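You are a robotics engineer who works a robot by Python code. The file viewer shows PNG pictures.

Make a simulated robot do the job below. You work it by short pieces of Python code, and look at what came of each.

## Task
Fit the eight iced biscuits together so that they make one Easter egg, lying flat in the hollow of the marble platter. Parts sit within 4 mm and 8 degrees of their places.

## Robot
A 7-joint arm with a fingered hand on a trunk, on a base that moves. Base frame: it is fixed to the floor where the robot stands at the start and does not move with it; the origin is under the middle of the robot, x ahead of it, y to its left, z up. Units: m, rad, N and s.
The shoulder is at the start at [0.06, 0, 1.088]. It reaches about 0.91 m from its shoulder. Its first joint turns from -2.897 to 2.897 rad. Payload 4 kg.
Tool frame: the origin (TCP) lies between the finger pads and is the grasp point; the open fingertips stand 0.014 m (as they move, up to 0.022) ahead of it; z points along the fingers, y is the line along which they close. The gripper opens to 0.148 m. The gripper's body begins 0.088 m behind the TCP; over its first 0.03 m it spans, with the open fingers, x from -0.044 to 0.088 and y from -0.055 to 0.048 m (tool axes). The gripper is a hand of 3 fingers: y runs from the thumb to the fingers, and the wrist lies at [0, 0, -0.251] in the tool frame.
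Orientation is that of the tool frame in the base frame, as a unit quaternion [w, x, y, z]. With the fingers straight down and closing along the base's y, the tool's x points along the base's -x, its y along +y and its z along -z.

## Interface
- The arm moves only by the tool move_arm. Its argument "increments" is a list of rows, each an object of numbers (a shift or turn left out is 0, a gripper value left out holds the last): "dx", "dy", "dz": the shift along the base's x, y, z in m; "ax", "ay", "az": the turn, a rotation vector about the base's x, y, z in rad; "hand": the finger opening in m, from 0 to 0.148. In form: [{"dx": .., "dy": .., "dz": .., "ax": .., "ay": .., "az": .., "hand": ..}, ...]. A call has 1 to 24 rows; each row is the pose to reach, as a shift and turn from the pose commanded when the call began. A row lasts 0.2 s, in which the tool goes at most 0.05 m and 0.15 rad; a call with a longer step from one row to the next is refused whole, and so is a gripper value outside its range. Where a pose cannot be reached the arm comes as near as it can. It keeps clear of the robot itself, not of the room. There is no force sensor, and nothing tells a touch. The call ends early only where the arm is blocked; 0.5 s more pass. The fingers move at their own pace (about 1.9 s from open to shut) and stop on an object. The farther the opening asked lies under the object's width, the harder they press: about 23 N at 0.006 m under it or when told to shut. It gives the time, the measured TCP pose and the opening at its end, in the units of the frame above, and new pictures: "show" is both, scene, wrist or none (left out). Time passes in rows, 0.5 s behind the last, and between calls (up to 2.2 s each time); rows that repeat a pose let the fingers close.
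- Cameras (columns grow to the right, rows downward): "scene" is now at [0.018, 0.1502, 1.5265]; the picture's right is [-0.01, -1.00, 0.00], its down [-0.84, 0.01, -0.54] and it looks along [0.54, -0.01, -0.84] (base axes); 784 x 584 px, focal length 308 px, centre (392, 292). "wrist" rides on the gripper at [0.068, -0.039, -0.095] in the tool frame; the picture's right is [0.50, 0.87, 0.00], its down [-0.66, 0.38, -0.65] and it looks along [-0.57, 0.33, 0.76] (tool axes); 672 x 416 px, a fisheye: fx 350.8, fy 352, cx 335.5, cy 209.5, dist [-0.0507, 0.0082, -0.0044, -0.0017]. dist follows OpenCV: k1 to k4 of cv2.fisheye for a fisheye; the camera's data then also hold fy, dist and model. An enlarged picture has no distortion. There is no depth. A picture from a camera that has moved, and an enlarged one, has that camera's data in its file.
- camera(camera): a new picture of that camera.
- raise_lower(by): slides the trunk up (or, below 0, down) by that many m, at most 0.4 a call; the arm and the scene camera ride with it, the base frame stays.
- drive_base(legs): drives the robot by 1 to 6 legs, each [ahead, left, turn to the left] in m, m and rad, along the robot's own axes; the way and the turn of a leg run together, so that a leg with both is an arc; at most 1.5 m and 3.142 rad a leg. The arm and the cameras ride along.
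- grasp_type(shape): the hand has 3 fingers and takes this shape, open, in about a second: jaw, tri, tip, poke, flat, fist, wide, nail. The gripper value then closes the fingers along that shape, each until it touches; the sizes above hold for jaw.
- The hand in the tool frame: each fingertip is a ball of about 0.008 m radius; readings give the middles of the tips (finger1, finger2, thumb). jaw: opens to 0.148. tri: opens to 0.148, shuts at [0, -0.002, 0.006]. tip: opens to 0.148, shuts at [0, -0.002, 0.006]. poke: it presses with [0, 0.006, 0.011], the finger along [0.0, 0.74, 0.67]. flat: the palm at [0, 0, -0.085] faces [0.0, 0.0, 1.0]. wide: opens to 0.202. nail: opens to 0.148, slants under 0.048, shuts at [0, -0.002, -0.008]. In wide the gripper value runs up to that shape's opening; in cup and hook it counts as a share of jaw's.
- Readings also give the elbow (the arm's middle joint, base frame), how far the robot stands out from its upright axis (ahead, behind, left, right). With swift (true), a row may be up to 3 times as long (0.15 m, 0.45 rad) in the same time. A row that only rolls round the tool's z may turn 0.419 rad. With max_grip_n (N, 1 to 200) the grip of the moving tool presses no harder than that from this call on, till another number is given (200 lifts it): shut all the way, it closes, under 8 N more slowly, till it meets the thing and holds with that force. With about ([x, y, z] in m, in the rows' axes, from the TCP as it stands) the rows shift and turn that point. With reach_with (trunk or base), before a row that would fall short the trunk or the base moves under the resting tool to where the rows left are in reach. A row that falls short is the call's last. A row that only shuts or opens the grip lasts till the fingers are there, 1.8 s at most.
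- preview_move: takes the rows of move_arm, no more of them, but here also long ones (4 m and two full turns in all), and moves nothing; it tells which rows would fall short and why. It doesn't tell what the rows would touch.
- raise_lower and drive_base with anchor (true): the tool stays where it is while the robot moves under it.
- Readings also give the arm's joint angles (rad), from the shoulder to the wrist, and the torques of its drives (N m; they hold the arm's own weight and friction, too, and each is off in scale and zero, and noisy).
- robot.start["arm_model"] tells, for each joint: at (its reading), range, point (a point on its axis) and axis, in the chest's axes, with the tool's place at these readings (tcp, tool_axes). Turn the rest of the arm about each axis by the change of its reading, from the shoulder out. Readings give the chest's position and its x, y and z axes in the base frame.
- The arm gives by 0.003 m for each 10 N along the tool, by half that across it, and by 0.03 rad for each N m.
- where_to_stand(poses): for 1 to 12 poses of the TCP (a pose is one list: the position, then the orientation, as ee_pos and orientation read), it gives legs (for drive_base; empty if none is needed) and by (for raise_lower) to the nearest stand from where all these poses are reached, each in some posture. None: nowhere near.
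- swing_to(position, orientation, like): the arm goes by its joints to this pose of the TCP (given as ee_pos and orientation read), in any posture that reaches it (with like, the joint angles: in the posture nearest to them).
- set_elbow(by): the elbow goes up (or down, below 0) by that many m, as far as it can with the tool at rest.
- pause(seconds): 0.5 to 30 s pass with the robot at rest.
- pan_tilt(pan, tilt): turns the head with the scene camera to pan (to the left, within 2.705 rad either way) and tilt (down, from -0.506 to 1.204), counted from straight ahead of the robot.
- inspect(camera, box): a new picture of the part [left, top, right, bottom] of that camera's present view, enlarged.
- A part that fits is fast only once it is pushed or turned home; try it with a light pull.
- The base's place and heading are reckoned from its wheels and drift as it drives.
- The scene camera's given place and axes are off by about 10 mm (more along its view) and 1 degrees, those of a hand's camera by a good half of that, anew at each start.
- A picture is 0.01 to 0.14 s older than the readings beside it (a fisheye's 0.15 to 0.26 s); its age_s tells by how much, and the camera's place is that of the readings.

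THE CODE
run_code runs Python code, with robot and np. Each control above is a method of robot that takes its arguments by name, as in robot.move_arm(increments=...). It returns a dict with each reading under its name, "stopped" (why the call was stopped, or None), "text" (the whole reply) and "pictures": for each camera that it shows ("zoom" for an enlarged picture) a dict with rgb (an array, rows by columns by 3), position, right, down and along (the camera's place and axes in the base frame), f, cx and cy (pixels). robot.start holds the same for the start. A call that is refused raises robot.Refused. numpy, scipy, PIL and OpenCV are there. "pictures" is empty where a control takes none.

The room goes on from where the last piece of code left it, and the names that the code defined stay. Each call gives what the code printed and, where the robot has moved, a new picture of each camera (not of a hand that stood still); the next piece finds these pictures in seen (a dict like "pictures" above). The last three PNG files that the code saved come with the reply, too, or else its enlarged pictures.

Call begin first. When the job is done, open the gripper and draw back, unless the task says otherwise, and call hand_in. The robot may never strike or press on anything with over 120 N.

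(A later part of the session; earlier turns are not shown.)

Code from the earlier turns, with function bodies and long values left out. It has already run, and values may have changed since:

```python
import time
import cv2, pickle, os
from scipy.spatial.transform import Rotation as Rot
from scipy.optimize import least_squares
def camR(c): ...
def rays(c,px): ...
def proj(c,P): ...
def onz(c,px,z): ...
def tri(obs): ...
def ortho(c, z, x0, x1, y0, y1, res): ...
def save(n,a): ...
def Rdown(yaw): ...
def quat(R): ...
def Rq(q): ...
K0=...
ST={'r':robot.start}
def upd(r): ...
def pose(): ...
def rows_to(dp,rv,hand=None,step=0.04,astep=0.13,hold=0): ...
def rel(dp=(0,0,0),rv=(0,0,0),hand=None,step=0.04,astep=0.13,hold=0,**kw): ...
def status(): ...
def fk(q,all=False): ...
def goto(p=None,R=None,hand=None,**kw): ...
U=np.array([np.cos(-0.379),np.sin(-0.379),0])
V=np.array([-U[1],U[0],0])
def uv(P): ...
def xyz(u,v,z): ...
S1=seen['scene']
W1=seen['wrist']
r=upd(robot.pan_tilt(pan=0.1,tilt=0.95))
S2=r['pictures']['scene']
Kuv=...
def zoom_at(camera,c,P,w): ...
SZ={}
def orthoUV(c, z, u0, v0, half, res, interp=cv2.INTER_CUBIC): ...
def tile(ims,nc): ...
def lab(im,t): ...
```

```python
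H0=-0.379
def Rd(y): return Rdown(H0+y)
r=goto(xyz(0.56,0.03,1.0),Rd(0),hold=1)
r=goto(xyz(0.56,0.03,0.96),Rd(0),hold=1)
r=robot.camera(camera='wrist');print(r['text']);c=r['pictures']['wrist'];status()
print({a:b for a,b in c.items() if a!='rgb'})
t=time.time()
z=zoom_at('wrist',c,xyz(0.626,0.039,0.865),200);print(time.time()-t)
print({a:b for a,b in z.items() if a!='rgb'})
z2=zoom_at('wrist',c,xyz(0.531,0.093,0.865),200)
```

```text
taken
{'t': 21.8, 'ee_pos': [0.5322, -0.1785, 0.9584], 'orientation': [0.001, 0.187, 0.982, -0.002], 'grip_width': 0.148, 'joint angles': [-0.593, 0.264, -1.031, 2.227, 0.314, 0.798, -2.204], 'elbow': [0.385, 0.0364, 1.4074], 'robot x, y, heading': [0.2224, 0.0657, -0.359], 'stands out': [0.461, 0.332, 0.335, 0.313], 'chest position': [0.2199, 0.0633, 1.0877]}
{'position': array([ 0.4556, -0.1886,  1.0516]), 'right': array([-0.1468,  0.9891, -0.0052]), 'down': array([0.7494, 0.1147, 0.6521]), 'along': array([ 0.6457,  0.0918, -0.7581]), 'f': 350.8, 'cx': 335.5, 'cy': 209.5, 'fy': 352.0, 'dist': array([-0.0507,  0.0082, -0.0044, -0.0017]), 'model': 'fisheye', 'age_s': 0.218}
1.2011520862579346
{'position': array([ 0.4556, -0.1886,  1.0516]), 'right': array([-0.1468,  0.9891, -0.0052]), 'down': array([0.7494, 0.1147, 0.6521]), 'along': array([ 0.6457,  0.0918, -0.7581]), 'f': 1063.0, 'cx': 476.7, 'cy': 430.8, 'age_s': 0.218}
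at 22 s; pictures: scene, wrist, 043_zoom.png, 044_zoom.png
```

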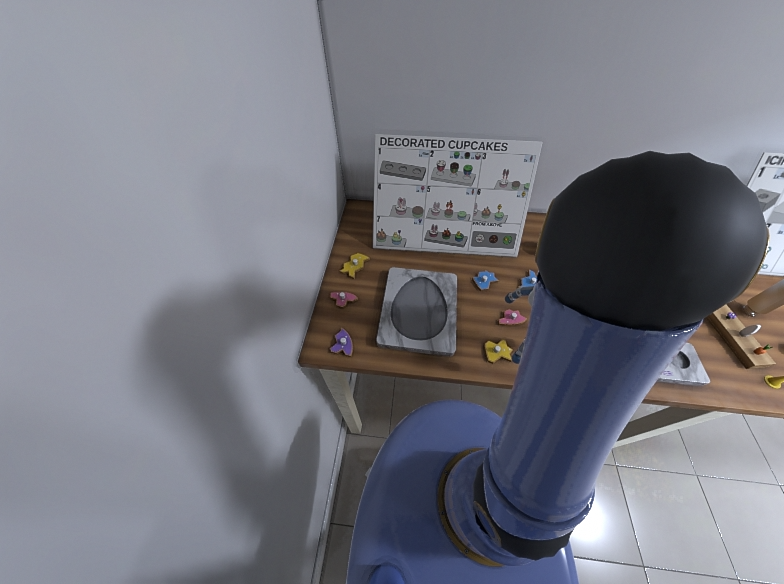

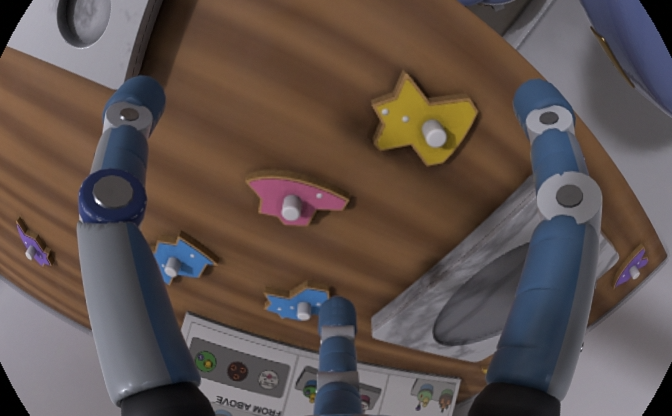

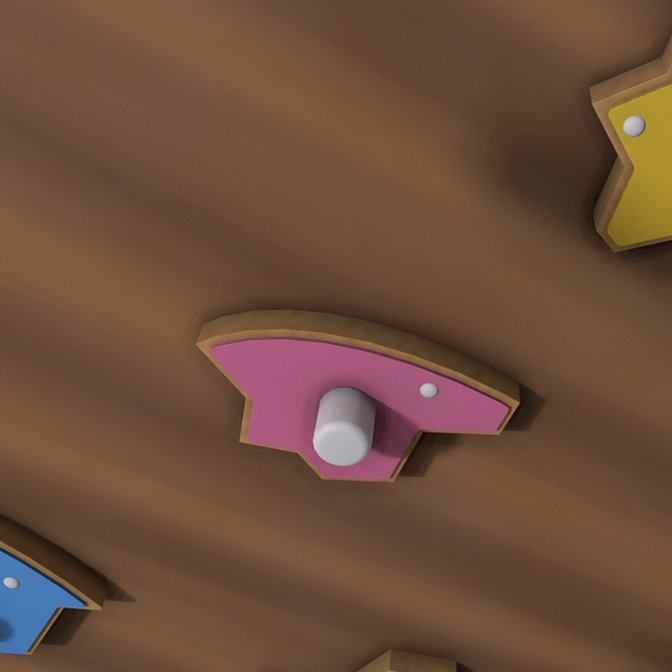

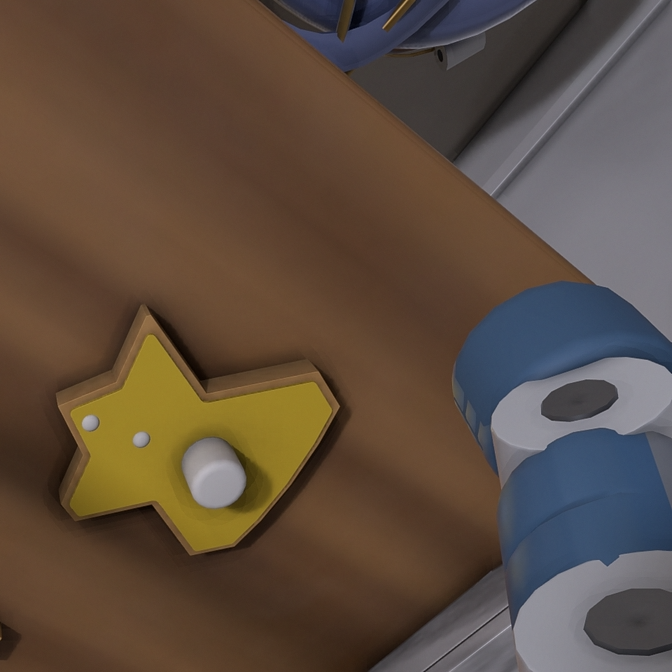

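```python
def t2p(k,px,z=0.866): 
    u,v=Kuv[k]; return xyz(u-(px[1]-200)*0.0003,v-(px[0]-200)*0.0003,z)
PE={'Y1a':t2p('Y1',(264,175)),'Y1b':t2p('Y1',(308,166)),'P1a':t2p('P1',(138,231)),'B1a':t2p('B1',(162,212)),'B1b':t2p('B1',(258,116)),'B2a':t2p('B2',(160,251)),
'V1a':t2p('V1',(210,140)),'V1b':t2p('V1',(201,231)),'P2a':t2p('P2',(141,123)),'P2b':t2p('P2',(203,190)),'Y2a':t2p('Y2',(218,98)),'Y2b':t2p('Y2',(163,223))}
VIEWS=[]
def snap(keys,extra=None):
    c=robot.camera(camera='wrist')['pictures']['wrist']
    v={'r':{k:x for k,x in ST['r'].items() if k not in('pictures','text')},'full':c,'z':{}}
    for k in keys:
        P=xyz(*Kuv[k],0.865)
        px=proj(c,P)[0]
        if not(25<px[0]<647 and 20<px[1]<396): continue
        d=np.linalg.norm(P-c['position']); w=int(np.clip(0.125/d*350,100,300))
        v['z'][k]=zoom_at('wrist',c,P,w)
    VIEWS.append(v); return v
snap(['Y1','P1','B1','B2'])
plan=[(0.62,0.05,0.97,0),(0.70,0.08,0.97,0),(0.64,0.06,0.97,-0.7),(0.64,0.08,0.97,-1.4),(0.66,0.10,0.98,-2.1),(0.64,0.08,0.98,-2.8),(0.62,0.06,0.98,-3.5),(0.62,0.05,0.98,-4.2),(0.62,0.05,0.98,-4.9)]
for u,v,z,y in plan:
    r=goto(xyz(u,v,z),Rd(y),hold=2)
    vv=snap(['Y1','P1','B1','B2']);print(r['ee_pos'],r['joint angles'],list(vv['z']))
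save('a.png',tile([cv2.resize(v['full']['rgb'],(400,248)) for v in VIEWS],4))
```

```text
[0.5932, -0.1842, 0.9706] [-0.559, 0.401, -0.963, 2.021, 0.407, 0.923, -2.171] ['P1', 'B1', 'B2']
[0.6793, -0.1814, 0.9697] [-0.497, 0.593, -0.867, 1.742, 0.517, 1.054, -2.108] ['B1', 'B2']
[0.6213, -0.1835, 0.9722] [-0.656, 0.541, -1.105, 1.946, 0.578, 1.007, -1.571] ['P1', 'B1', 'B2']
[0.623, -0.1621, 0.97] [-0.799, 0.649, -1.271, 1.972, 0.717, 1.082, -0.946] ['P1', 'B1', 'B2']
[0.6499, -0.1512, 0.9789] [-0.86, 0.794, -1.384, 1.89, 0.84, 1.222, -0.279] ['Y1', 'P1', 'B1', 'B2']
[0.6236, -0.1637, 0.9805] [-0.881, 0.902, -1.538, 1.963, 0.953, 1.3, 0.265] ['Y1', 'P1', 'B2']
[0.5983, -0.1738, 0.9782] [-0.859, 1.0, -1.63, 2.021, 1.026, 1.382, 0.815] ['Y1', 'P1']
[0.5944, -0.1842, 0.981] [-0.815, 1.114, -1.702, 2.004, 1.101, 1.494, 1.447] ['Y1', 'P1']
[0.5946, -0.1804, 0.9799] [-0.806, 1.229, -1.77, 2.014, 1.176, 1.592, 2.1] ['Y1', 'P1', 'B1']
at 36 s; pictures: scene, wrist, a.png
```

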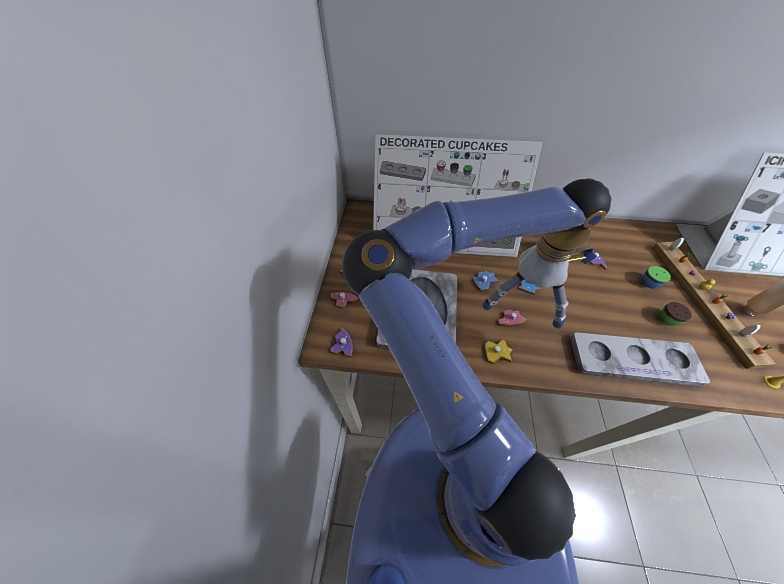

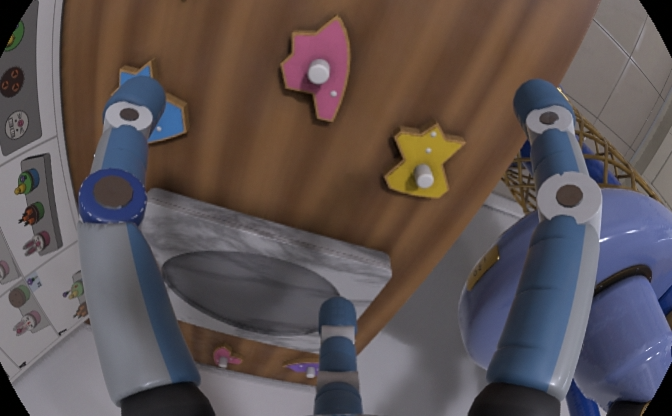

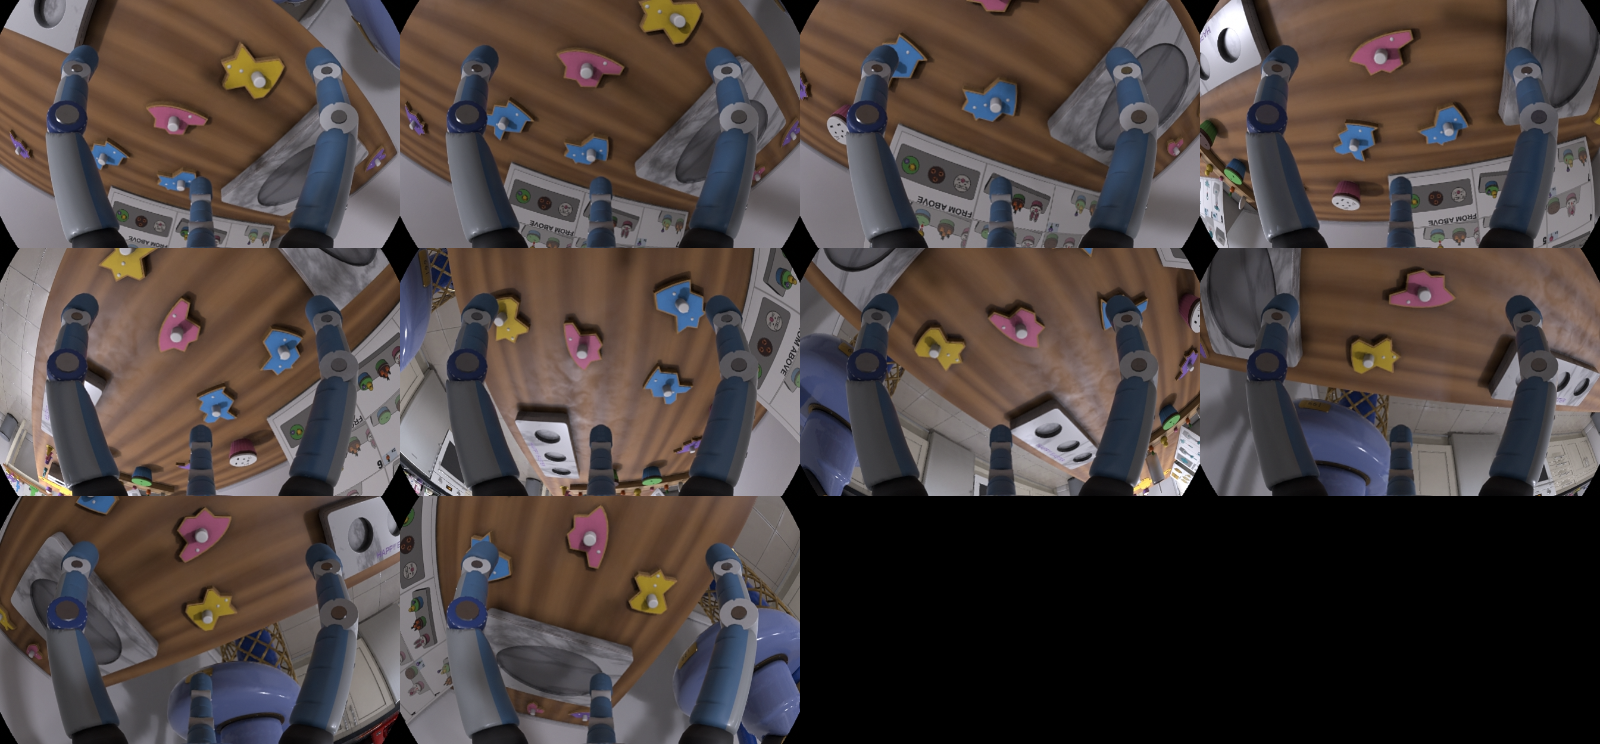

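```python
print([uv(v['r']['elbow'])[0].round(2).tolist() for v in VIEWS])
from scipy import ndimage as ndi
HUE={'Y':(26,6),'P':(165,10),'B':(105,8),'V':(132,10)}
def icing_mask(rgb,col,smin=None):
    hsv=cv2.cvtColor(cv2.GaussianBlur(rgb,(0,0),0.8),cv2.COLOR_RGB2HSV).astype(int)
    h,w=HUE[col]; dh=np.abs((hsv[...,0]-h+90)%180-90)
    smin=smin or {'Y':150,'P':75,'B':125,'V':80}[col]
    return (dh<=w)&(hsv[...,1]>smin)&(hsv[...,2]>40)
def find_pearls(z,col,P):
    m=icing_mask(z['rgb'],col); m=ndi.binary_opening(m,iterations=1)
    holes=ndi.binary_fill_holes(m)&~m
    L,n=ndi.label(holes); out=[]
    d=np.linalg.norm(P-z['position']); rp=0.002/d*z['f']
    for i in range(1,n+1):
        a=(L==i); A=a.sum()
        if 0.5*np.pi*rp**2<A<2.2*np.pi*rp**2:
            yy,xx=np.nonzero(a)
            g=cv2.cvtColor(z['rgb'],cv2.COLOR_RGB2HSV)[a]
            if np.median(g[:,1])<70: out.append((xx.mean(),yy.mean(),np.sqrt(A/np.pi)/rp))
    return out
OBS=[]
for i,v in enumerate(VIEWS):
    for k,z in v['z'].items():
        ps=find_pearls(z,k[0],xyz(*Kuv[k],0.866))
        s=[]
        for p in ps:
            X=onz(z,p[:2],0.866)[0]
            s.append((uv(X)[0].round(4).tolist(),round(p[2],2)))
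        print(i,k,s)
print({k:uv(p)[0].round(4).tolist() for k,p in PE.items()})
```

```text
[[0.34, 0.18], [0.38, 0.2], [0.44, 0.22], [0.41, 0.23], [0.41, 0.27], [0.42, 0.31], [0.43, 0.33], [0.45, 0.33], [0.47, 0.33], [0.48, 0.35]]
0 Y1 [([0.5527, 0.0603], np.float64(1.25)), ([0.5499, 0.0733], np.float64(1.22))]
0 P1 [([0.6267, 0.0574], np.float64(0.92))]
0 B1 [([0.7607, 0.0997], np.float64(0.91)), ([0.7701, 0.0903], np.float64(0.9))]
0 B2 [([0.7392, -0.0066], np.float64(1.08))]
1 P1 [([0.6256, 0.0591], np.float64(1.05))]
1 B1 [([0.7417, 0.1212], np.float64(0.96)), ([0.7607, 0.102], np.float64(0.94)), ([0.7702, 0.0925], np.float64(0.93))]
1 B2 [([0.7388, -0.0052], np.float64(1.17))]
2 B1 [([0.7425, 0.1217], np.float64(1.03)), ([0.7614, 0.1025], np.float64(1.01)), ([0.7708, 0.093], np.float64(0.99))]
2 B2 [([0.74, -0.0042], np.float64(1.44))]
3 P1 [([0.6292, 0.0543], np.float64(1.16))]
3 B1 [([0.7443, 0.1145], np.float64(1.03)), ([0.7631, 0.0954], np.float64(0.96)), ([0.7725, 0.0858], np.float64(0.93))]
3 B2 [([0.7416, -0.0107], np.float64(1.03))]
4 P1 [([0.6273, 0.0529], np.float64(1.08))]
4 B1 [([0.7422, 0.113], np.float64(1.18)), ([0.7704, 0.0843], np.float64(1.02))]
4 B2 [([0.7399, -0.0122], np.float64(0.99))]
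5 Y1 [([0.5491, 0.0676], np.float64(1.38)), ([0.5517, 0.0546], np.float64(1.37))]
5 P1 [([0.6253, 0.051], np.float64(1.03))]
5 B1 [([0.7392, 0.1111], np.float64(1.35)), ([0.7673, 0.0826], np.float64(1.19))]
5 B2 [([0.7374, -0.0143], np.float64(1.08))]
6 Y1 [([0.5451, 0.0654], np.float64(1.17)), ([0.5476, 0.0523], np.float64(1.18))]
6 P1 [([0.6217, 0.0486], np.float64(1.04))]
6 B2 []
7 Y1 [([0.5455, 0.0547], np.float64(1.11)), ([0.5429, 0.0677], np.float64(1.08))]
7 P1 [([0.6196, 0.0512], np.float64(1.09))]
8 Y1 [([0.5444, 0.0581], np.float64(1.13)), ([0.5416, 0.0711], np.float64(1.09))]
8 P1 [([0.6186, 0.0548], np.float64(1.07))]
9 Y1 [([0.5445, 0.0616], np.float64(1.25)), ([0.5418, 0.0747], np.float64(1.19))]
9 P1 [([0.6184, 0.0577], np.float64(1.05))]
9 B1 [([0.7324, 0.117], np.float64(1.31))]
{'Y1a': [0.5385, 0.0738], 'Y1b': [0.5412, 0.0606], 'P1a': [0.6167, 0.0576], 'B1a': [0.7334, 0.1194], 'B1b': [0.7622, 0.0906], 'B2a': [0.7317, -0.008], 'V1a': [0.53, 0.449], 'V1b': [0.5027, 0.4517], 'P2a': [0.6521, 0.4967], 'P2b': [0.632, 0.4781], 'Y2a': [0.7856, 0.4606], 'Y2b': [0.7481, 0.4771]}
at 36 s; pictures: none, as the robot has not moved
```

```python
PE['B1c']=xyz(0.753,0.099,0.866)
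def gather(views,PE,cf=lambda c:c,tol=0.0075,shift=(0.005,-0.003)):
    obs=[]
    for i,v in enumerate(views):
        for k,z in v['z'].items():
            if k not in Kuv: continue
            ps=find_pearls(z,k[0],xyz(*Kuv[k],0.866))
            names=[n for n in PE if n[:2]==k]
            if not ps: continue
            X=np.array([uv(onz(cf(z),p[:2],ZP))[0] for p in ps]); Q=np.array([uv(PE[n])[0] for n in names])+shift
            D=np.linalg.norm(X[:,None]-Q[None],axis=2)
            from scipy.optimize import linear_sum_assignment as lsa
            for a,b in zip(*lsa(D**2)):
                if D[a,b]<tol: obs.append((i,names[b],z,np.array(ps[a][:2])))
    return obs
ZP=0.866
obs=gather(VIEWS,PE,tol=0.011); print(len(obs))
def toolpose(v): return np.array(v['r']['ee_pos']),Rq(v['r']['orientation'])
def adj(c,dm,dv=None,tcp=None):
    # dm: mount error in camera frame (t3,r3); dv: world-frame pose error about tcp
    R=camR(c); p=c['position']+R@dm[:3]; R=R@Rot.from_rotvec(dm[3:6]).as_matrix()
    if dv is not None:
        D=Rot.from_rotvec(dv[3:]).as_matrix(); p=tcp+D@(p-tcp)+dv[:3]; R=D@R
    o=dict(c); o.update(position=p,right=R[:,0],down=R[:,1],along=R[:,2]); return o
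def bundle(views,obs,PE,sp=0.0005,sr=0.002,spx=0.6,extra=False):
    names=sorted({o[1] for o in obs}); nv=len(views)
    x0=np.r_[np.zeros(6),np.zeros(6*nv),np.concatenate([PE[n] for n in names]),0]
    def f(x):
        dm=x[:6];dv=x[6:6+6*nv].reshape(nv,6);P=x[6+6*nv:-1].reshape(-1,3);res=[]
        for i,n,z,p in obs:
            c=adj(z,dm,dv[i],np.array(views[i]['r']['ee_pos'])); c['f']=z['f']*(1+x[-1])
            res.append((proj(c,P[names.index(n)])[0]-p)/spx)
        res=np.concatenate(res)
        return np.r_[res,(dv[:,:3]/sp).ravel(),(dv[:,3:]/sr).ravel(),dm[:3]/0.006,dm[3:]/0.01,(P[:,2]-P[:,2].mean())/0.0003,x[-1]/(0.02 if extra else 1e-6)]
    s=least_squares(f,x0,x_scale=0.001,loss='soft_l1',f_scale=2.0)
    x=s.x; cov=np.linalg.inv(s.jac.T@s.jac); sd=np.sqrt(np.diag(cov))
    r=f(x)[:2*len(obs)]*spx
    print('rms px',r.std(),'max',np.abs(r).max(),'dm',x[:6],'sd',sd[:6],'df',x[-1],sd[-1],'sdz',sd[-2])
    return x[:6],x[6:6+6*nv].reshape(nv,6),dict(zip(names,x[6+6*nv:-1].reshape(-1,3))),r.reshape(-1,2)
dm,dv,PP,res=bundle(VIEWS,obs,PE)
print(dv*1000); print({k:(uv(p)[0].round(4).tolist(),round(p[2],4)) for k,p in PP.items()})
```

```text
43
rms px 0.1894891223943576 max 0.7116089984605196 dm [-0.0026 -0.0023 -0.0033  0.0076  0.0061 -0.0138] sd [0.0006 0.0041 0.0047 0.0017 0.0034 0.0036] df -1.3125535617654092e-10 9.999999782037672e-07 sdz 0.006304446446195131
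[[-0.5597  0.3042  0.307   1.2864 -0.5618 -3.0389]
 [ 1.1409 -0.7107 -0.9877 -1.2185  2.8738 -3.6295]
 [-0.7016 -0.2736 -1.2969  0.2789  1.5881 -1.3118]
 [-0.058   1.8203  0.2458  1.5569 -0.7813  2.7669]
 [ 0.3961 -0.3395  0.1338 -1.9323 -0.0452  1.3881]
 [ 0.0781 -0.2951  0.6897 -0.7569 -0.3854  0.3351]
 [ 0.1175  0.4306 -0.3099  1.0146 -0.0571  1.3174]
 [-0.5225  0.0941  0.1549  0.1984  0.8713  0.691 ]
 [-0.3648  0.0305  0.0995  0.1417  0.8944 -1.564 ]
 [ 0.7733 -0.2466  0.3214 -0.3229 -3.0258  3.2588]]
{'B1a': ([0.7377, 0.1168], np.float64(0.8648)), 'B1b': ([0.7663, 0.0885], np.float64(0.8648)), 'B1c': ([0.7569, 0.098], np.float64(0.8647)), 'B2a': ([0.7374, -0.0091], np.float64(0.8647)), 'P1a': ([0.6234, 0.0542], np.float64(0.8647)), 'Y1a': ([0.546, 0.0697], np.float64(0.8646)), 'Y1b': ([0.5489, 0.0566], np.float64(0.8646))}
at 36 s; pictures: none, as the robot has not moved
```

```python
def cam_in_tool(v):
    p,R=toolpose(v);c=v['full'];return R.inv().apply(c['position']-p),(R.inv()*Rot.from_matrix(camR(c)))
a=np.array([cam_in_tool(v)[0] for v in VIEWS]);print(a.mean(0),a.std(0))
Rs=Rot.concatenate([cam_in_tool(v)[1] for v in VIEWS]);RCT=Rs.mean();print((RCT.inv()*Rs).as_rotvec().std(0));PCT=a.mean(0)
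CMD={'p':pose()[0],'R':pose()[1]};ERR=[]
def rel(dp=(0,0,0),rv=(0,0,0),hand=None,step=0.04,astep=0.13,hold=0,**kw):
    dp=np.array(dp,float);rv=np.array(rv,float)
    n=max(1,np.ceil(np.linalg.norm(dp)/step),np.ceil(np.linalg.norm(rv)/astep))
    m=int(np.ceil(n/(23-hold)))
    for k in range(m):
        r=upd(robot.move_arm(increments=rows_to(dp/m,rv/m,hand,step,astep,hold if k==m-1 else 0),**kw))
        CMD['p']=CMD['p']+dp/m;CMD['R']=Rot.from_rotvec(rv/m)*CMD['R']
        p,R=pose();e=np.r_[p-CMD['p'],(R*CMD['R'].inv()).as_rotvec()]
        if r.get('stopped') or np.linalg.norm(e[:3])>0.008 or np.linalg.norm(e[3:])>0.04:
            print('OFF',e,r['text']); raise RuntimeError('move off')
        ERR.append(e)
    return r
def goto(p=None,R=None,hand=None,dyaw=None,**kw):
    dp=np.zeros(3) if p is None else np.array(p)-CMD['p']
    rv=np.zeros(3) if R is None else (R*CMD['R'].inv()).as_rotvec()
    return rel(dp,rv,hand,**kw)
def sync(): CMD['p'],CMD['R']=pose(); ERR.clear()
def elb(): r=ST['r']; return np.r_[uv(r['elbow'])[0],r['elbow'][2]].round(3)
r=upd(robot.set_elbow(by=0.2));print(elb(),r['joint angles'],r['ee_pos'])
def topdown(u,v,h,yaw=np.pi,tilt=0):
    # camera at (u,v,h) looking down; picture-down points to heading yaw(table frame)
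    d=np.cos(yaw)*U+np.sin(yaw)*V; al=np.array([0,0,-1.0]); 
    al,d=al*np.cos(tilt)+d*np.sin(tilt),d*np.cos(tilt)-al*np.sin(tilt)
    Rc=Rot.from_matrix(np.array([np.cross(d,al),d,al]).T); R=Rc*RCT.inv()
    return xyz(u,v,h)-R.apply(PCT),R
p,R=topdown(0.62,0.05,1.11);print(uv(p),p[2],R.as_matrix(),(R*CMD['R'].inv()).as_rotvec())
```

```text
[ 0.0673 -0.0387 -0.0942] [0.0005 0.0008 0.0005]
[0.0009 0.0015 0.0015]
[0.368 0.162 1.4  ] [-0.335, 0.297, -0.665, 2.012, 0.227, 0.906, 2.896] [0.5951, -0.1806, 0.98]
[[0.6227 0.0501]] 0.9879521938671332 [[ 0.4243 -0.6723  0.6066]
 [-0.7074 -0.6643 -0.2415]
 [ 0.5653 -0.3266 -0.7574]] [-0.635  -0.4108  1.1852]
at 38 s; pictures: scene, wrist
```

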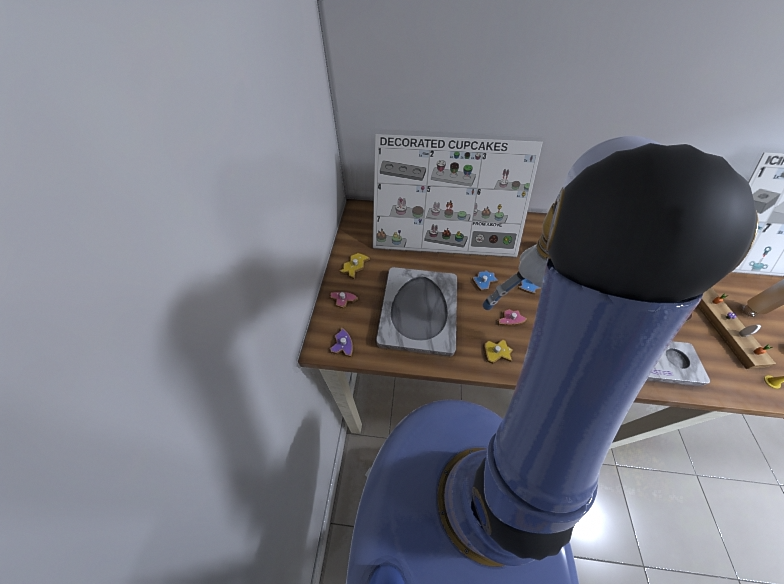

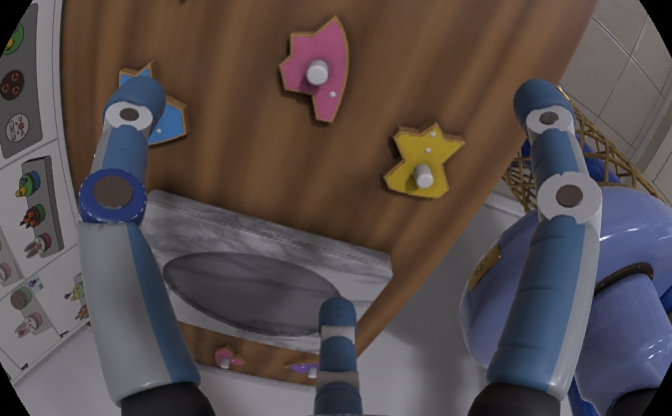

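```python
def lowest(p,R):
    T=np.array(ST['r']['fingertips']); W=p+R.apply(T); return W[:,2].min()-0.012, (W@V).max()+0.015
r=goto(xyz(0.62,0.05,1.01),Rd(-3.66),hold=0);print(elb(),r['joint angles'])
for (u,v,h,tl,keys) in [(0.60,0.07,1.12,0,['Y1','P1','B1']),(0.72,0.04,1.12,0,['P1','B1','B2']),(0.67,0.06,1.16,0,['Y1','P1','B1','B2'])]:
    p,R=topdown(u,v,h,np.pi,tl);print(lowest(p,R))
    r=goto(p,R,hold=2);vv=snap(keys);print(elb(),r['joint angles'],list(vv['z']))
print(np.array(ERR)*1000)
save('a.png',tile([cv2.resize(z['rgb'],(400,400)) for v in VIEWS[-3:] for z in v['z'].values()],4))
```

```text
[0.348 0.141 1.411] [-0.171, 0.222, -0.476, 1.962, 0.124, 0.984, 1.731]
(np.float64(0.9284729421388822), np.float64(0.1560719745396762))
OFF [ 0.0002 -0.0054  0.0013  0.0266  0.0883  0.0094] t: 41.6
ee_pos: [0.586, -0.1632, 0.9993]
orientation: [-0.02, 0.859, -0.41, 0.304]
grip_width: 0.148
shape: jaw
fingertips: [[0.0715, 0.0407, 0.0057], [-0.0705, 0.0412, 0.0055], [0.0003, -0.0821, 0.0057]]
joint angles: [-0.379, -0.162, -0.675, 2.56, 0.588, 0.136, 1.215]
joint torques: [0.65, -3.37, 0.72, -5.57, 0.01, -0.31, 0.05]
elbow: [0.2512, 0.0193, 1.4255]
out of reach, approached as far as the arm can: row 6 (row 6: joint 4 at its end (1 is at the shoulder); short by 0.005 m and 0.087 rad)
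joints allow a turn about the tool's z of: [2.269, -6.109]
trunk travel left (down, up): [-0.523, 0.067]
robot x, y, heading: [0.2224, 0.0657, -0.359]
stands out: [0.474, 0.332, 0.335, 0.313]
chest position: [0.2188, 0.0625, 1.0878]
chest axes: [[0.9344, -0.3563, 0.0], [0.3563, 0.9344, -0.0001], [0.0, 0.0001, 1.0]]
head pan, tilt: [0.101, 0.949]
Traceback (most recent call last):
  File "code16", line 7, in <module>
    r=goto(p,R,hold=2);vv=snap(keys);print(elb(),r['joint angles'],list(vv['z']))
  File "code15", line 22, in goto
    return rel(dp,rv,hand,**kw)
  File "code15", line 16, in rel
    print('OFF',e,r['text']); raise RuntimeError('move off')
                              ^^^^^^^^^^^^^^^^^^^^^^^^^^^^^^
RuntimeError: move off
at 42 s; pictures: scene, wrist
```

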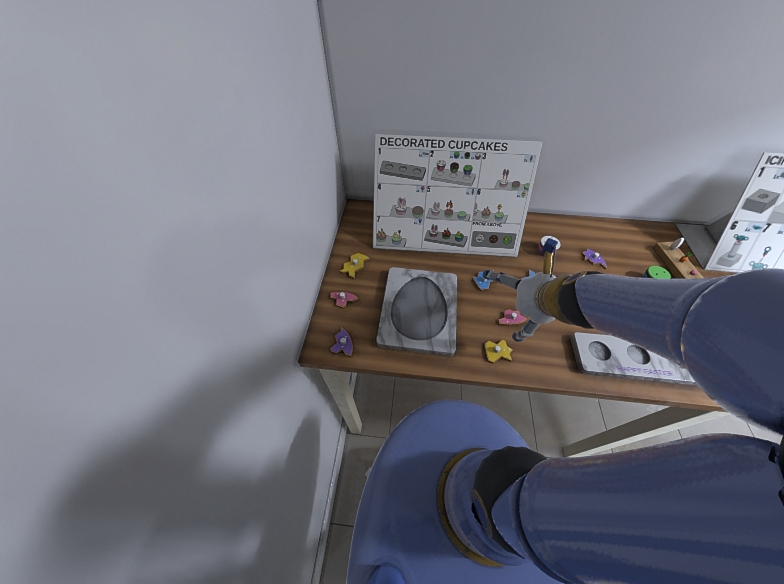

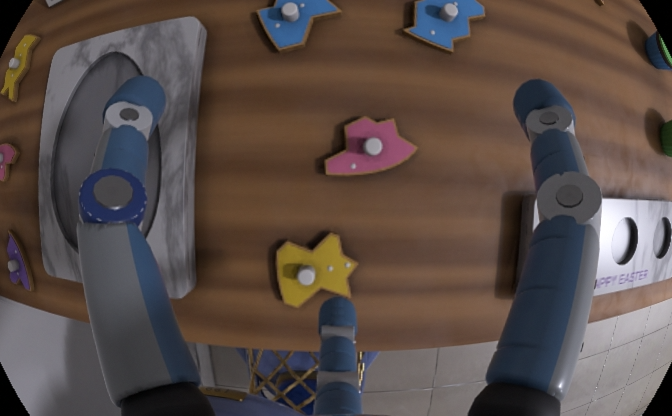

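```python
sync(); r=rel(hold=1); print(ERR)
vv=snap(['Y1','P1'])
for (u,v,h,tl,keys) in [(0.72,0.04,1.12,0,['P1','B1','B2']),(0.67,0.06,1.16,0,['Y1','P1','B1','B2']),(0.78,-0.15,1.15,0,['B2','V2'])]:
    p,R=topdown(u,v,h,np.pi,tl);print(lowest(p,R))
    r=goto(p,R,hold=2);vv=snap(keys);print(elb(),r['joint angles'],list(vv['z']))
print(np.array(ERR)*1000)
save('a.png',tile([cv2.resize(z['rgb'],(400,400)) for v in VIEWS[-4:] for z in v['z'].values()],4))
```

```text
[array([ 0.0002, -0.0001,  0.0002,  0.0014,  0.0024, -0.0009])]
(np.float64(0.9284729421388822), np.float64(0.12607197453967622))
[0.369 0.2   1.394] [-0.654, 0.368, -1.1, 2.25, 1.642, 0.51, 0.361] ['P1', 'B1', 'B2']
(np.float64(0.968472942138882), np.float64(0.14607197453967613))
[0.257 0.107 1.425] [-0.857, -0.089, -1.11, 2.37, 0.677, 0.148, 1.203] ['Y1', 'P1', 'B1', 'B2']
(np.float64(0.958472942138882), np.float64(-0.06392802546032379))
[0.477 0.12  1.327] [-0.044, 0.719, -1.035, 1.677, 1.475, 0.991, 0.534] ['B2', 'V2']
[[ 0.2    -0.1     0.2     1.3883  2.3666 -0.8582]
 [ 2.7767  0.7964  1.2478  1.7948 -2.266   3.1242]
 [ 5.2286  0.4161  2.0478  4.6015 -5.7844 -7.8124]
 [ 1.533   0.7126  3.3478  5.668  -4.323  -2.8771]]
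at 47 s; pictures: scene, wrist, a.png
```

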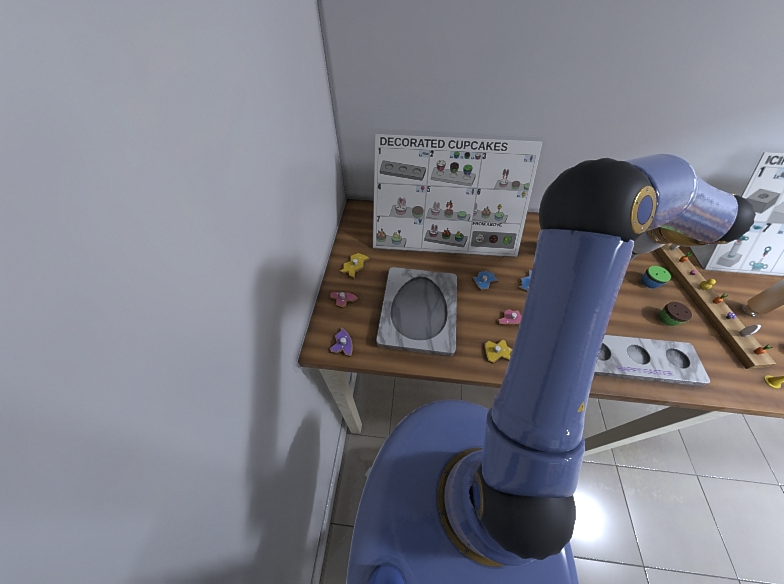

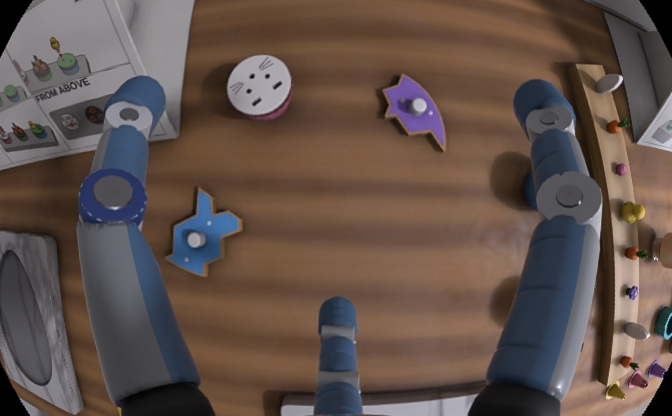

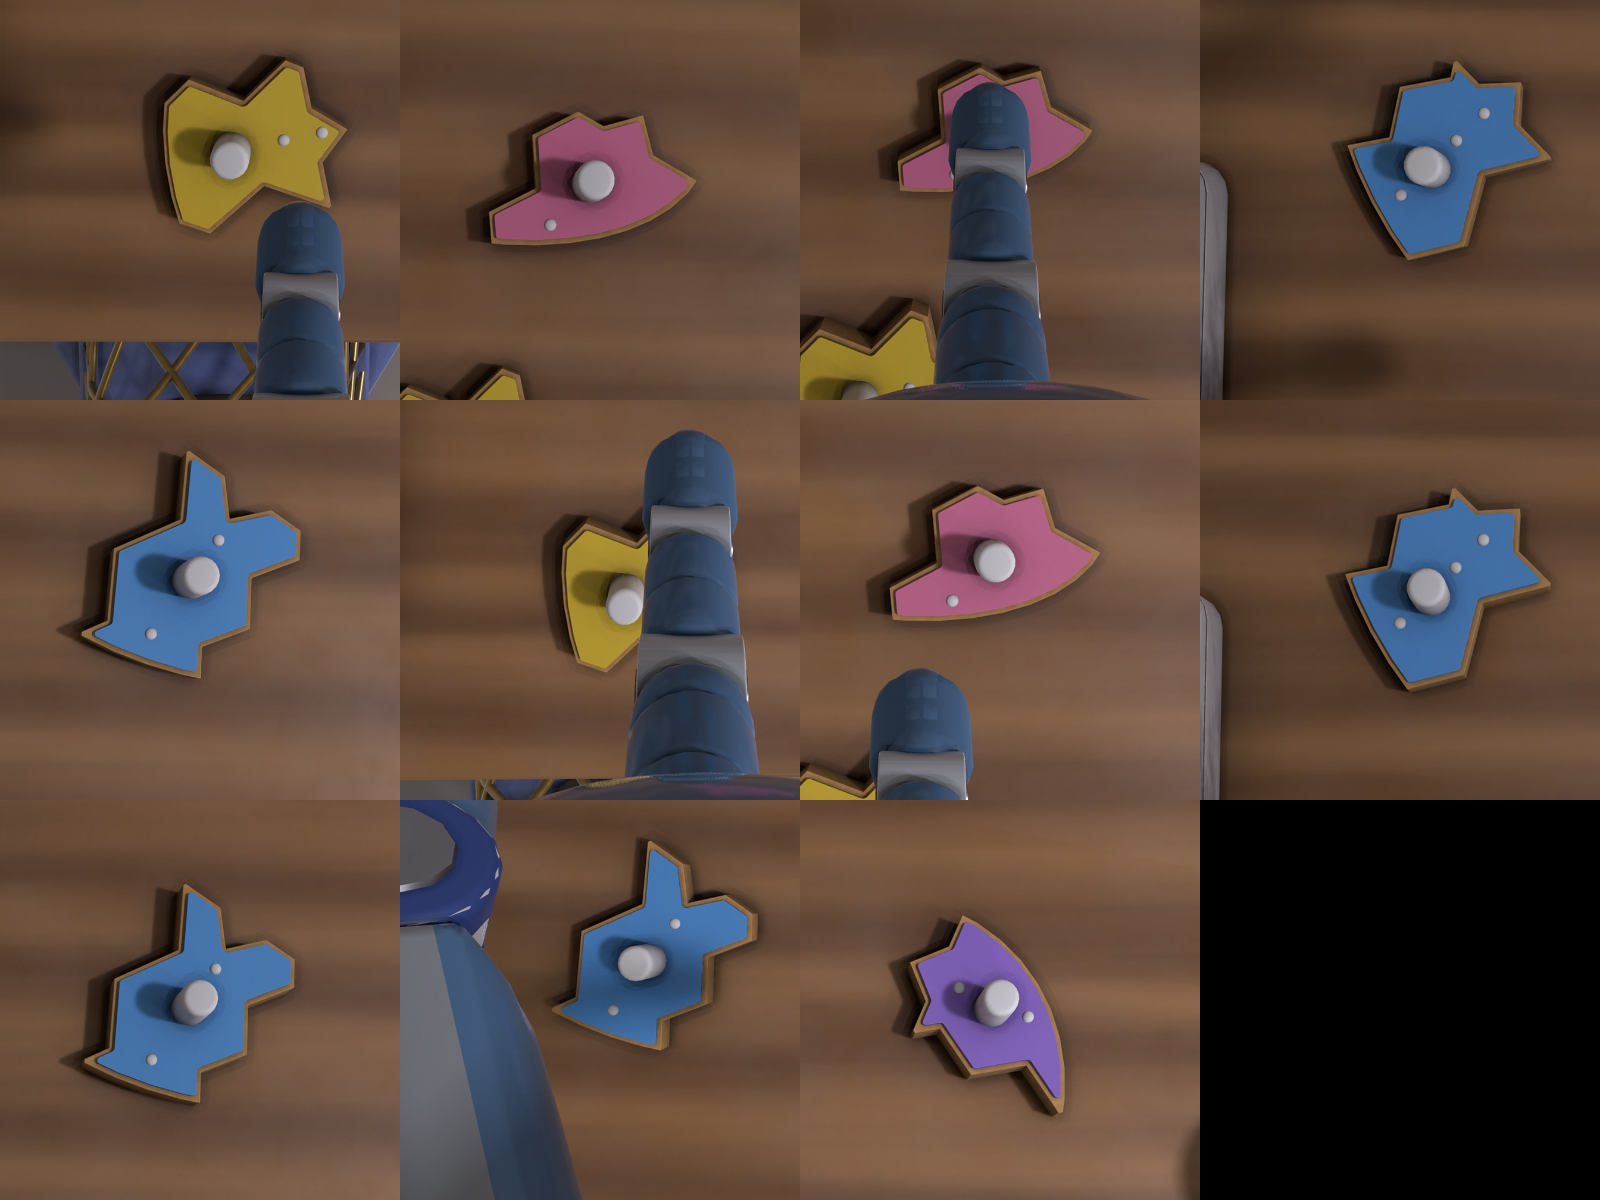

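```python
def swivel():
    r=ST['r'];q=r['joint angles'];ch=np.array(r['chest position']);A=np.array(r['chest axes']).T
    P,M,pts=fk(q,True);s,e,w=[ch+A@pts[i] for i in (1,3,5)]
    d=(w-s)/np.linalg.norm(w-s);left=np.cross([0,0,1],d);left/=np.linalg.norm(left)
    return float((e-s)@left)
def safe_goto(p,R,hand=None,hold=2,dyaw=None,lim=0.07,verbose=False):
    p0,R0=CMD['p'].copy(),CMD['R']; dp=np.array(p)-p0
    rv=(R*R0.inv()).as_rotvec() if dyaw is None else np.array([0,0,dyaw])
    n=int(max(1,np.ceil(np.linalg.norm(dp)/0.12),np.ceil(np.linalg.norm(rv)/0.7)))
    for i in range(1,n+1):
        s=i/n
        r=goto(p0+dp*s,R if i==n else Rot.from_rotvec(rv*s)*R0,hand,hold=hold if i==n else 0)
        sw=swivel()
        if verbose: print(elb(),round(sw,3),r['joint angles'])
        if sw>lim or sw<-0.16 or elb()[1]>0.38:
            r=upd(robot.set_elbow(by=0.2))
            if verbose: print(' elbow ->',elb(),round(swivel(),3),r['joint angles'],pose()[0]-CMD['p'])
    return r
r=upd(robot.set_elbow(by=0.2));print(elb(),swivel(),r['joint angles'])
Kuv['H']=(0.64,0.275)
p,R=topdown(0.65,0.275,1.17,np.pi+0.2);print(lowest(p,R))
r=safe_goto(p,R,verbose=True)
c=robot.camera(camera='wrist')['pictures']['wrist']
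```

```text
[0.42  0.067 1.364] 0.0477058280357484 [0.34, 0.515, -0.435, 1.679, 1.129, 0.691, 0.642]
(np.float64(0.978472942138882), np.float64(0.36714066726301836))
[0.359 0.106 1.4  ] 0.028 [0.188, 0.279, -0.374, 2.007, 1.15, 0.501, 0.604]
[0.305 0.131 1.422] 0.008 [0.014, 0.091, -0.297, 2.224, 1.08, 0.307, 0.756]
[0.261 0.14  1.425] -0.001 [-0.098, -0.045, -0.075, 2.36, 0.527, 0.136, 1.487]
[0.24  0.169 1.428] 0.027 [0.377, -0.124, 0.716, 2.382, -0.243, 0.15, 2.506]
at 53 s; pictures: scene, wrist
```

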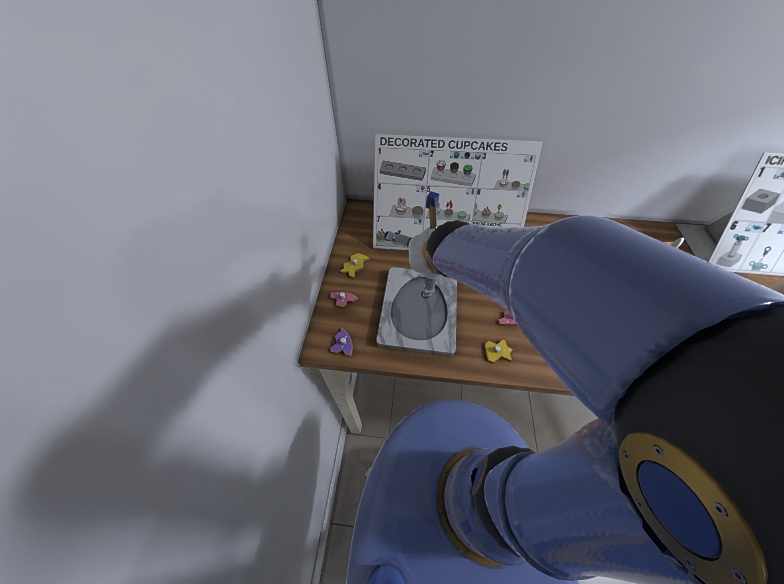

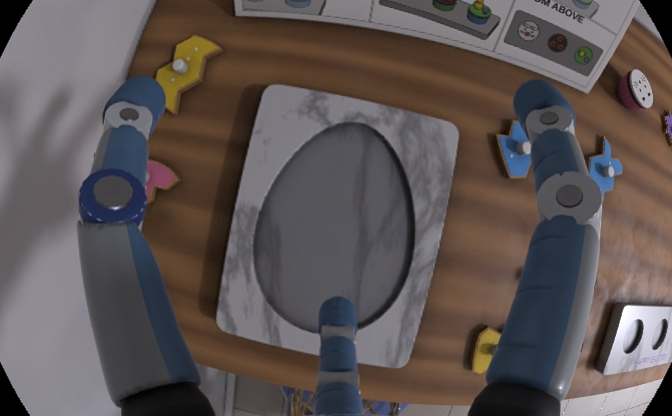

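```python
def snapH(v):
    c=v['full']
    v['z']['H']=zoom_at('wrist',c,xyz(0.645,0.275,0.875),330)
    for j,(du,dv_) in enumerate([(0.05,0.04),(0.05,-0.04),(-0.05,0.04),(-0.05,-0.04)]):
        v['z']['H%d'%j]=zoom_at('wrist',c,xyz(0.645+du,0.275+dv_,0.875),170)
p,R=topdown(0.645,0.275,1.17,np.pi+0.1,0.22)
r=safe_goto(p,R,verbose=True)
vv=snap(['B1','Y1','Y2','P2']);snapH(vv);iH=len(VIEWS)-1
for (u,v,h,yw,tl,keys) in [(0.72,0.385,1.15,0.35,0.1,['Y2','P2']),(0.62,0.385,1.15,0.35,0.25,['P2','V1','Y2']),(0.55,0.385,1.14,0.45,0.3,['P2','V1'])]:
    p,R=topdown(u,v,h,np.pi+yw,tl);print(lowest(p,R))
    r=safe_goto(p,R,verbose=True);vv=snap(keys);print(list(vv['z']))
save('a.png',tile([cv2.resize(z['rgb'],(400,400)) for v in VIEWS[-3:] for z in v['z'].values()],4))
save('b.png',VIEWS[iH]['z']['H']['rgb'])
```

```text
[0.235 0.166 1.425] 0.026 [0.305, -0.124, 0.677, 2.271, -0.126, 0.497, 2.498]
(np.float64(0.9649203619993594), np.float64(0.4762160847697498))
[0.304 0.151 1.421] -0.02 [0.274, 0.093, 0.78, 2.152, -0.51, 0.435, 2.793]
[0.363 0.158 1.406] -0.043 [0.024, 0.276, 0.604, 2.007, -0.737, 0.386, 2.892]
['Y2', 'P2']
(np.float64(0.9778091541930523), np.float64(0.47085020390987264))
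[0.27  0.163 1.427] -0.002 [0.093, 0.009, 0.749, 2.217, -0.305, 0.494, 2.656]
['P2', 'V1']
(np.float64(0.9729215656846247), np.float64(0.46687867135326294))
[0.201 0.163 1.423] 0.043 [-0.007, -0.195, 0.686, 2.388, 0.037, 0.503, 2.347]
['V1']
at 58 s; pictures: scene, wrist, a.png, b.png
```

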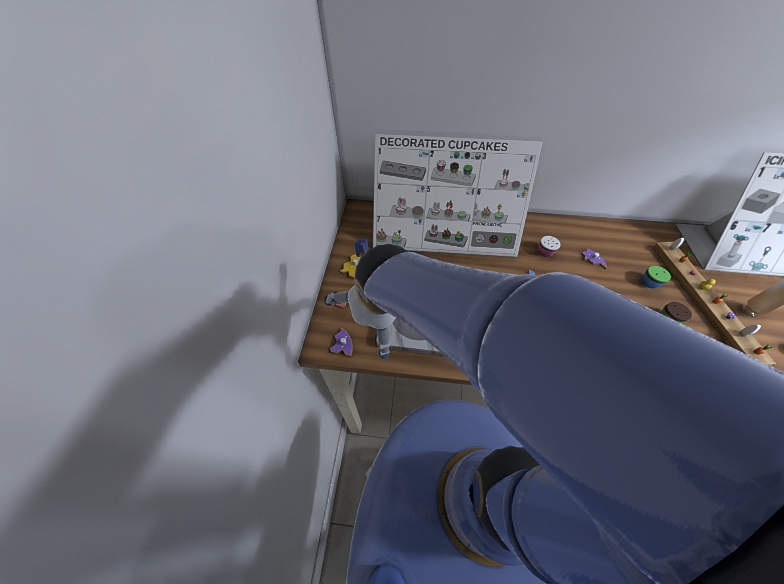

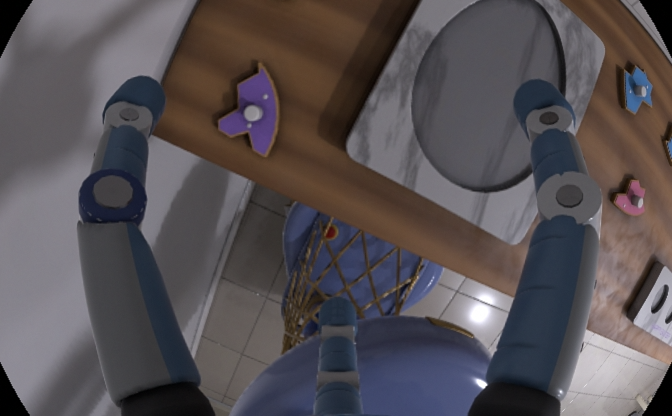

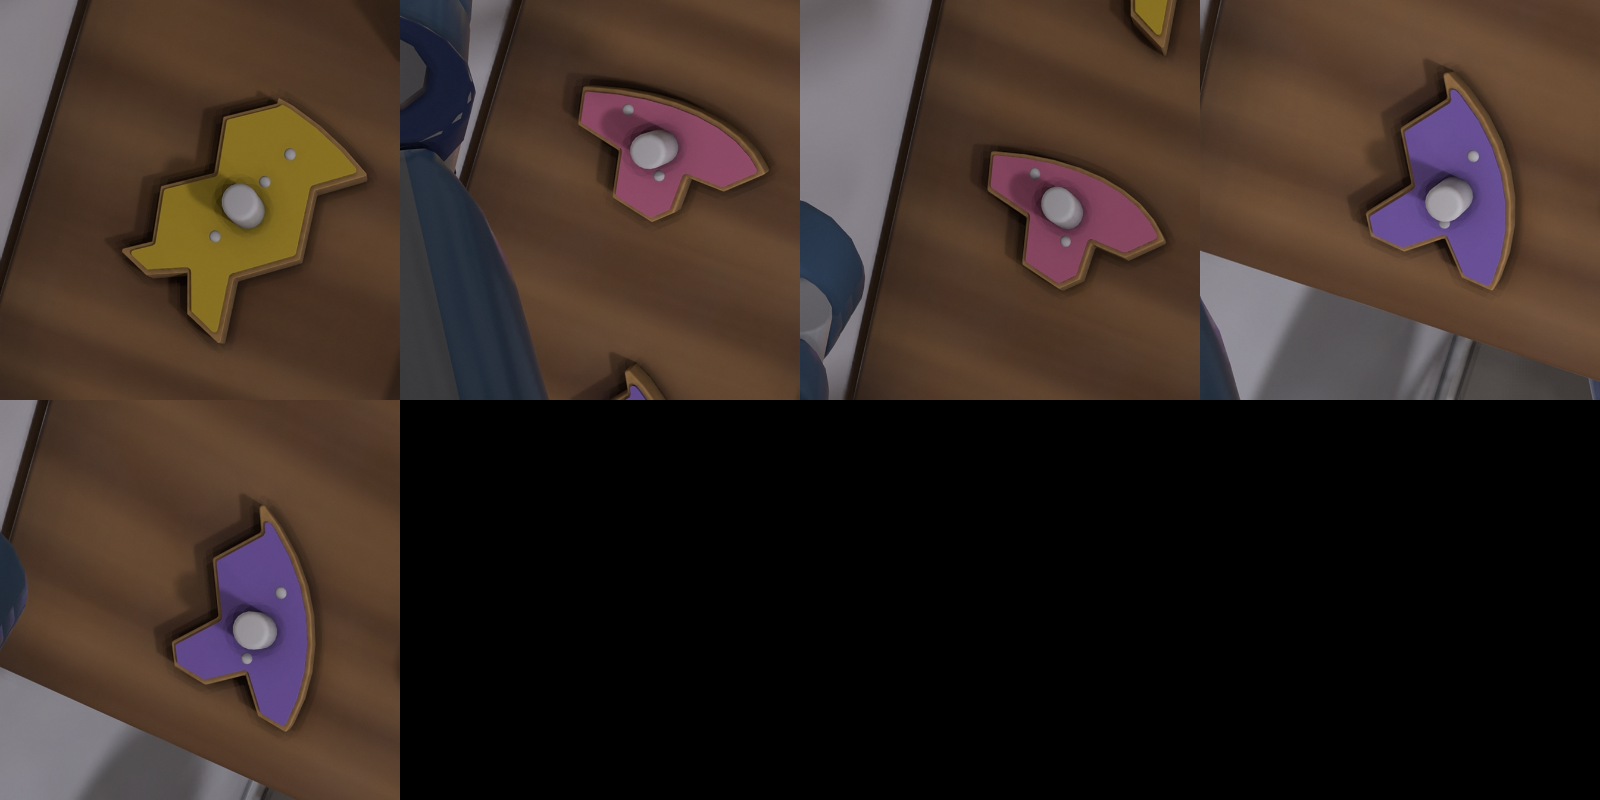

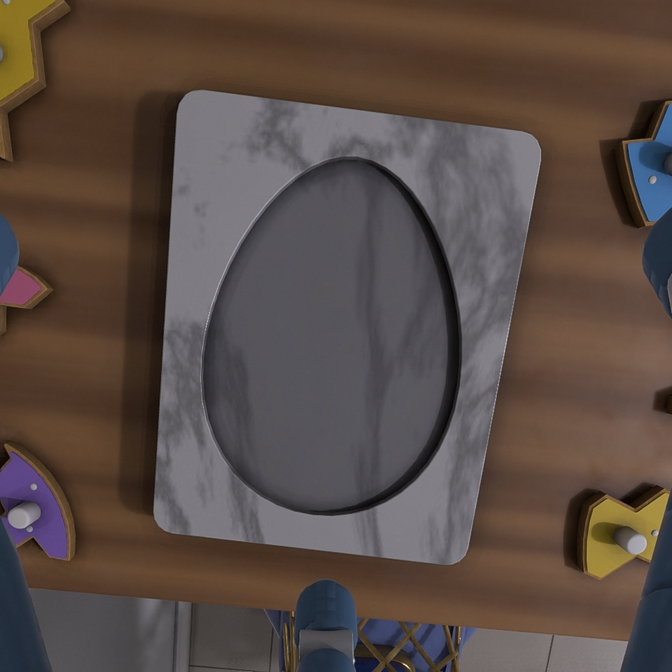

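```python
iV=[]
r=safe_goto(xyz(0.66,0.275,1.04),Rd(-3.3),verbose=True)
for (u,v,z,y,dy) in [(0.68,0.275,1.0,-3.66,None),(0.64,0.32,1.0,-2.09,None),(0.61,0.275,1.0,-0.52,None)]:
    r=safe_goto(xyz(u,v,z),Rd(y),verbose=True)
    vv=snap(['B1','Y1','P1','V1','P2','Y2']);snapH(vv);iV.append(len(VIEWS)-1);print(list(vv['z']))
save('a.png',tile([VIEWS[i]['z']['H']['rgb'] for i in iV],3))
pickle.dump(VIEWS,open('views.pkl','wb'))
```

```text
[0.29  0.154 1.425] -0.009 [0.087, 0.056, 0.578, 2.089, -0.061, 0.799, 2.232]
[0.38  0.143 1.394] -0.038 [0.099, 0.33, 0.494, 1.719, -0.169, 1.133, 2.192]
[0.408 0.153 1.381] -0.037 [0.021, 0.421, 0.394, 1.709, -0.183, 1.045, 2.546]
['B1', 'Y1', 'P1', 'V1', 'P2', 'H', 'H0', 'H1', 'H2', 'H3']
[0.404 0.148 1.385] -0.046 [0.058, 0.412, 0.492, 1.74, -0.225, 1.04, 2.094]
[0.405 0.15  1.385] -0.055 [0.101, 0.41, 0.593, 1.765, -0.258, 1.044, 1.644]
[0.402 0.144 1.385] -0.064 [0.138, 0.415, 0.693, 1.789, -0.304, 1.044, 1.21]
['B1', 'Y1', 'P1', 'H', 'H0', 'H1', 'H2', 'H3']
[0.4   0.125 1.387] -0.076 [0.283, 0.408, 0.833, 1.848, -0.347, 1.037, 0.707]
[0.392 0.105 1.39 ] -0.089 [0.438, 0.412, 0.984, 1.904, -0.394, 1.038, 0.206]
[0.387 0.088 1.389] -0.1 [0.578, 0.417, 1.115, 1.958, -0.436, 1.033, -0.293]
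['B1', 'P1', 'P2', 'Y2', 'H', 'H0', 'H1', 'H2', 'H3']
at 70 s; pictures: scene, wrist
```

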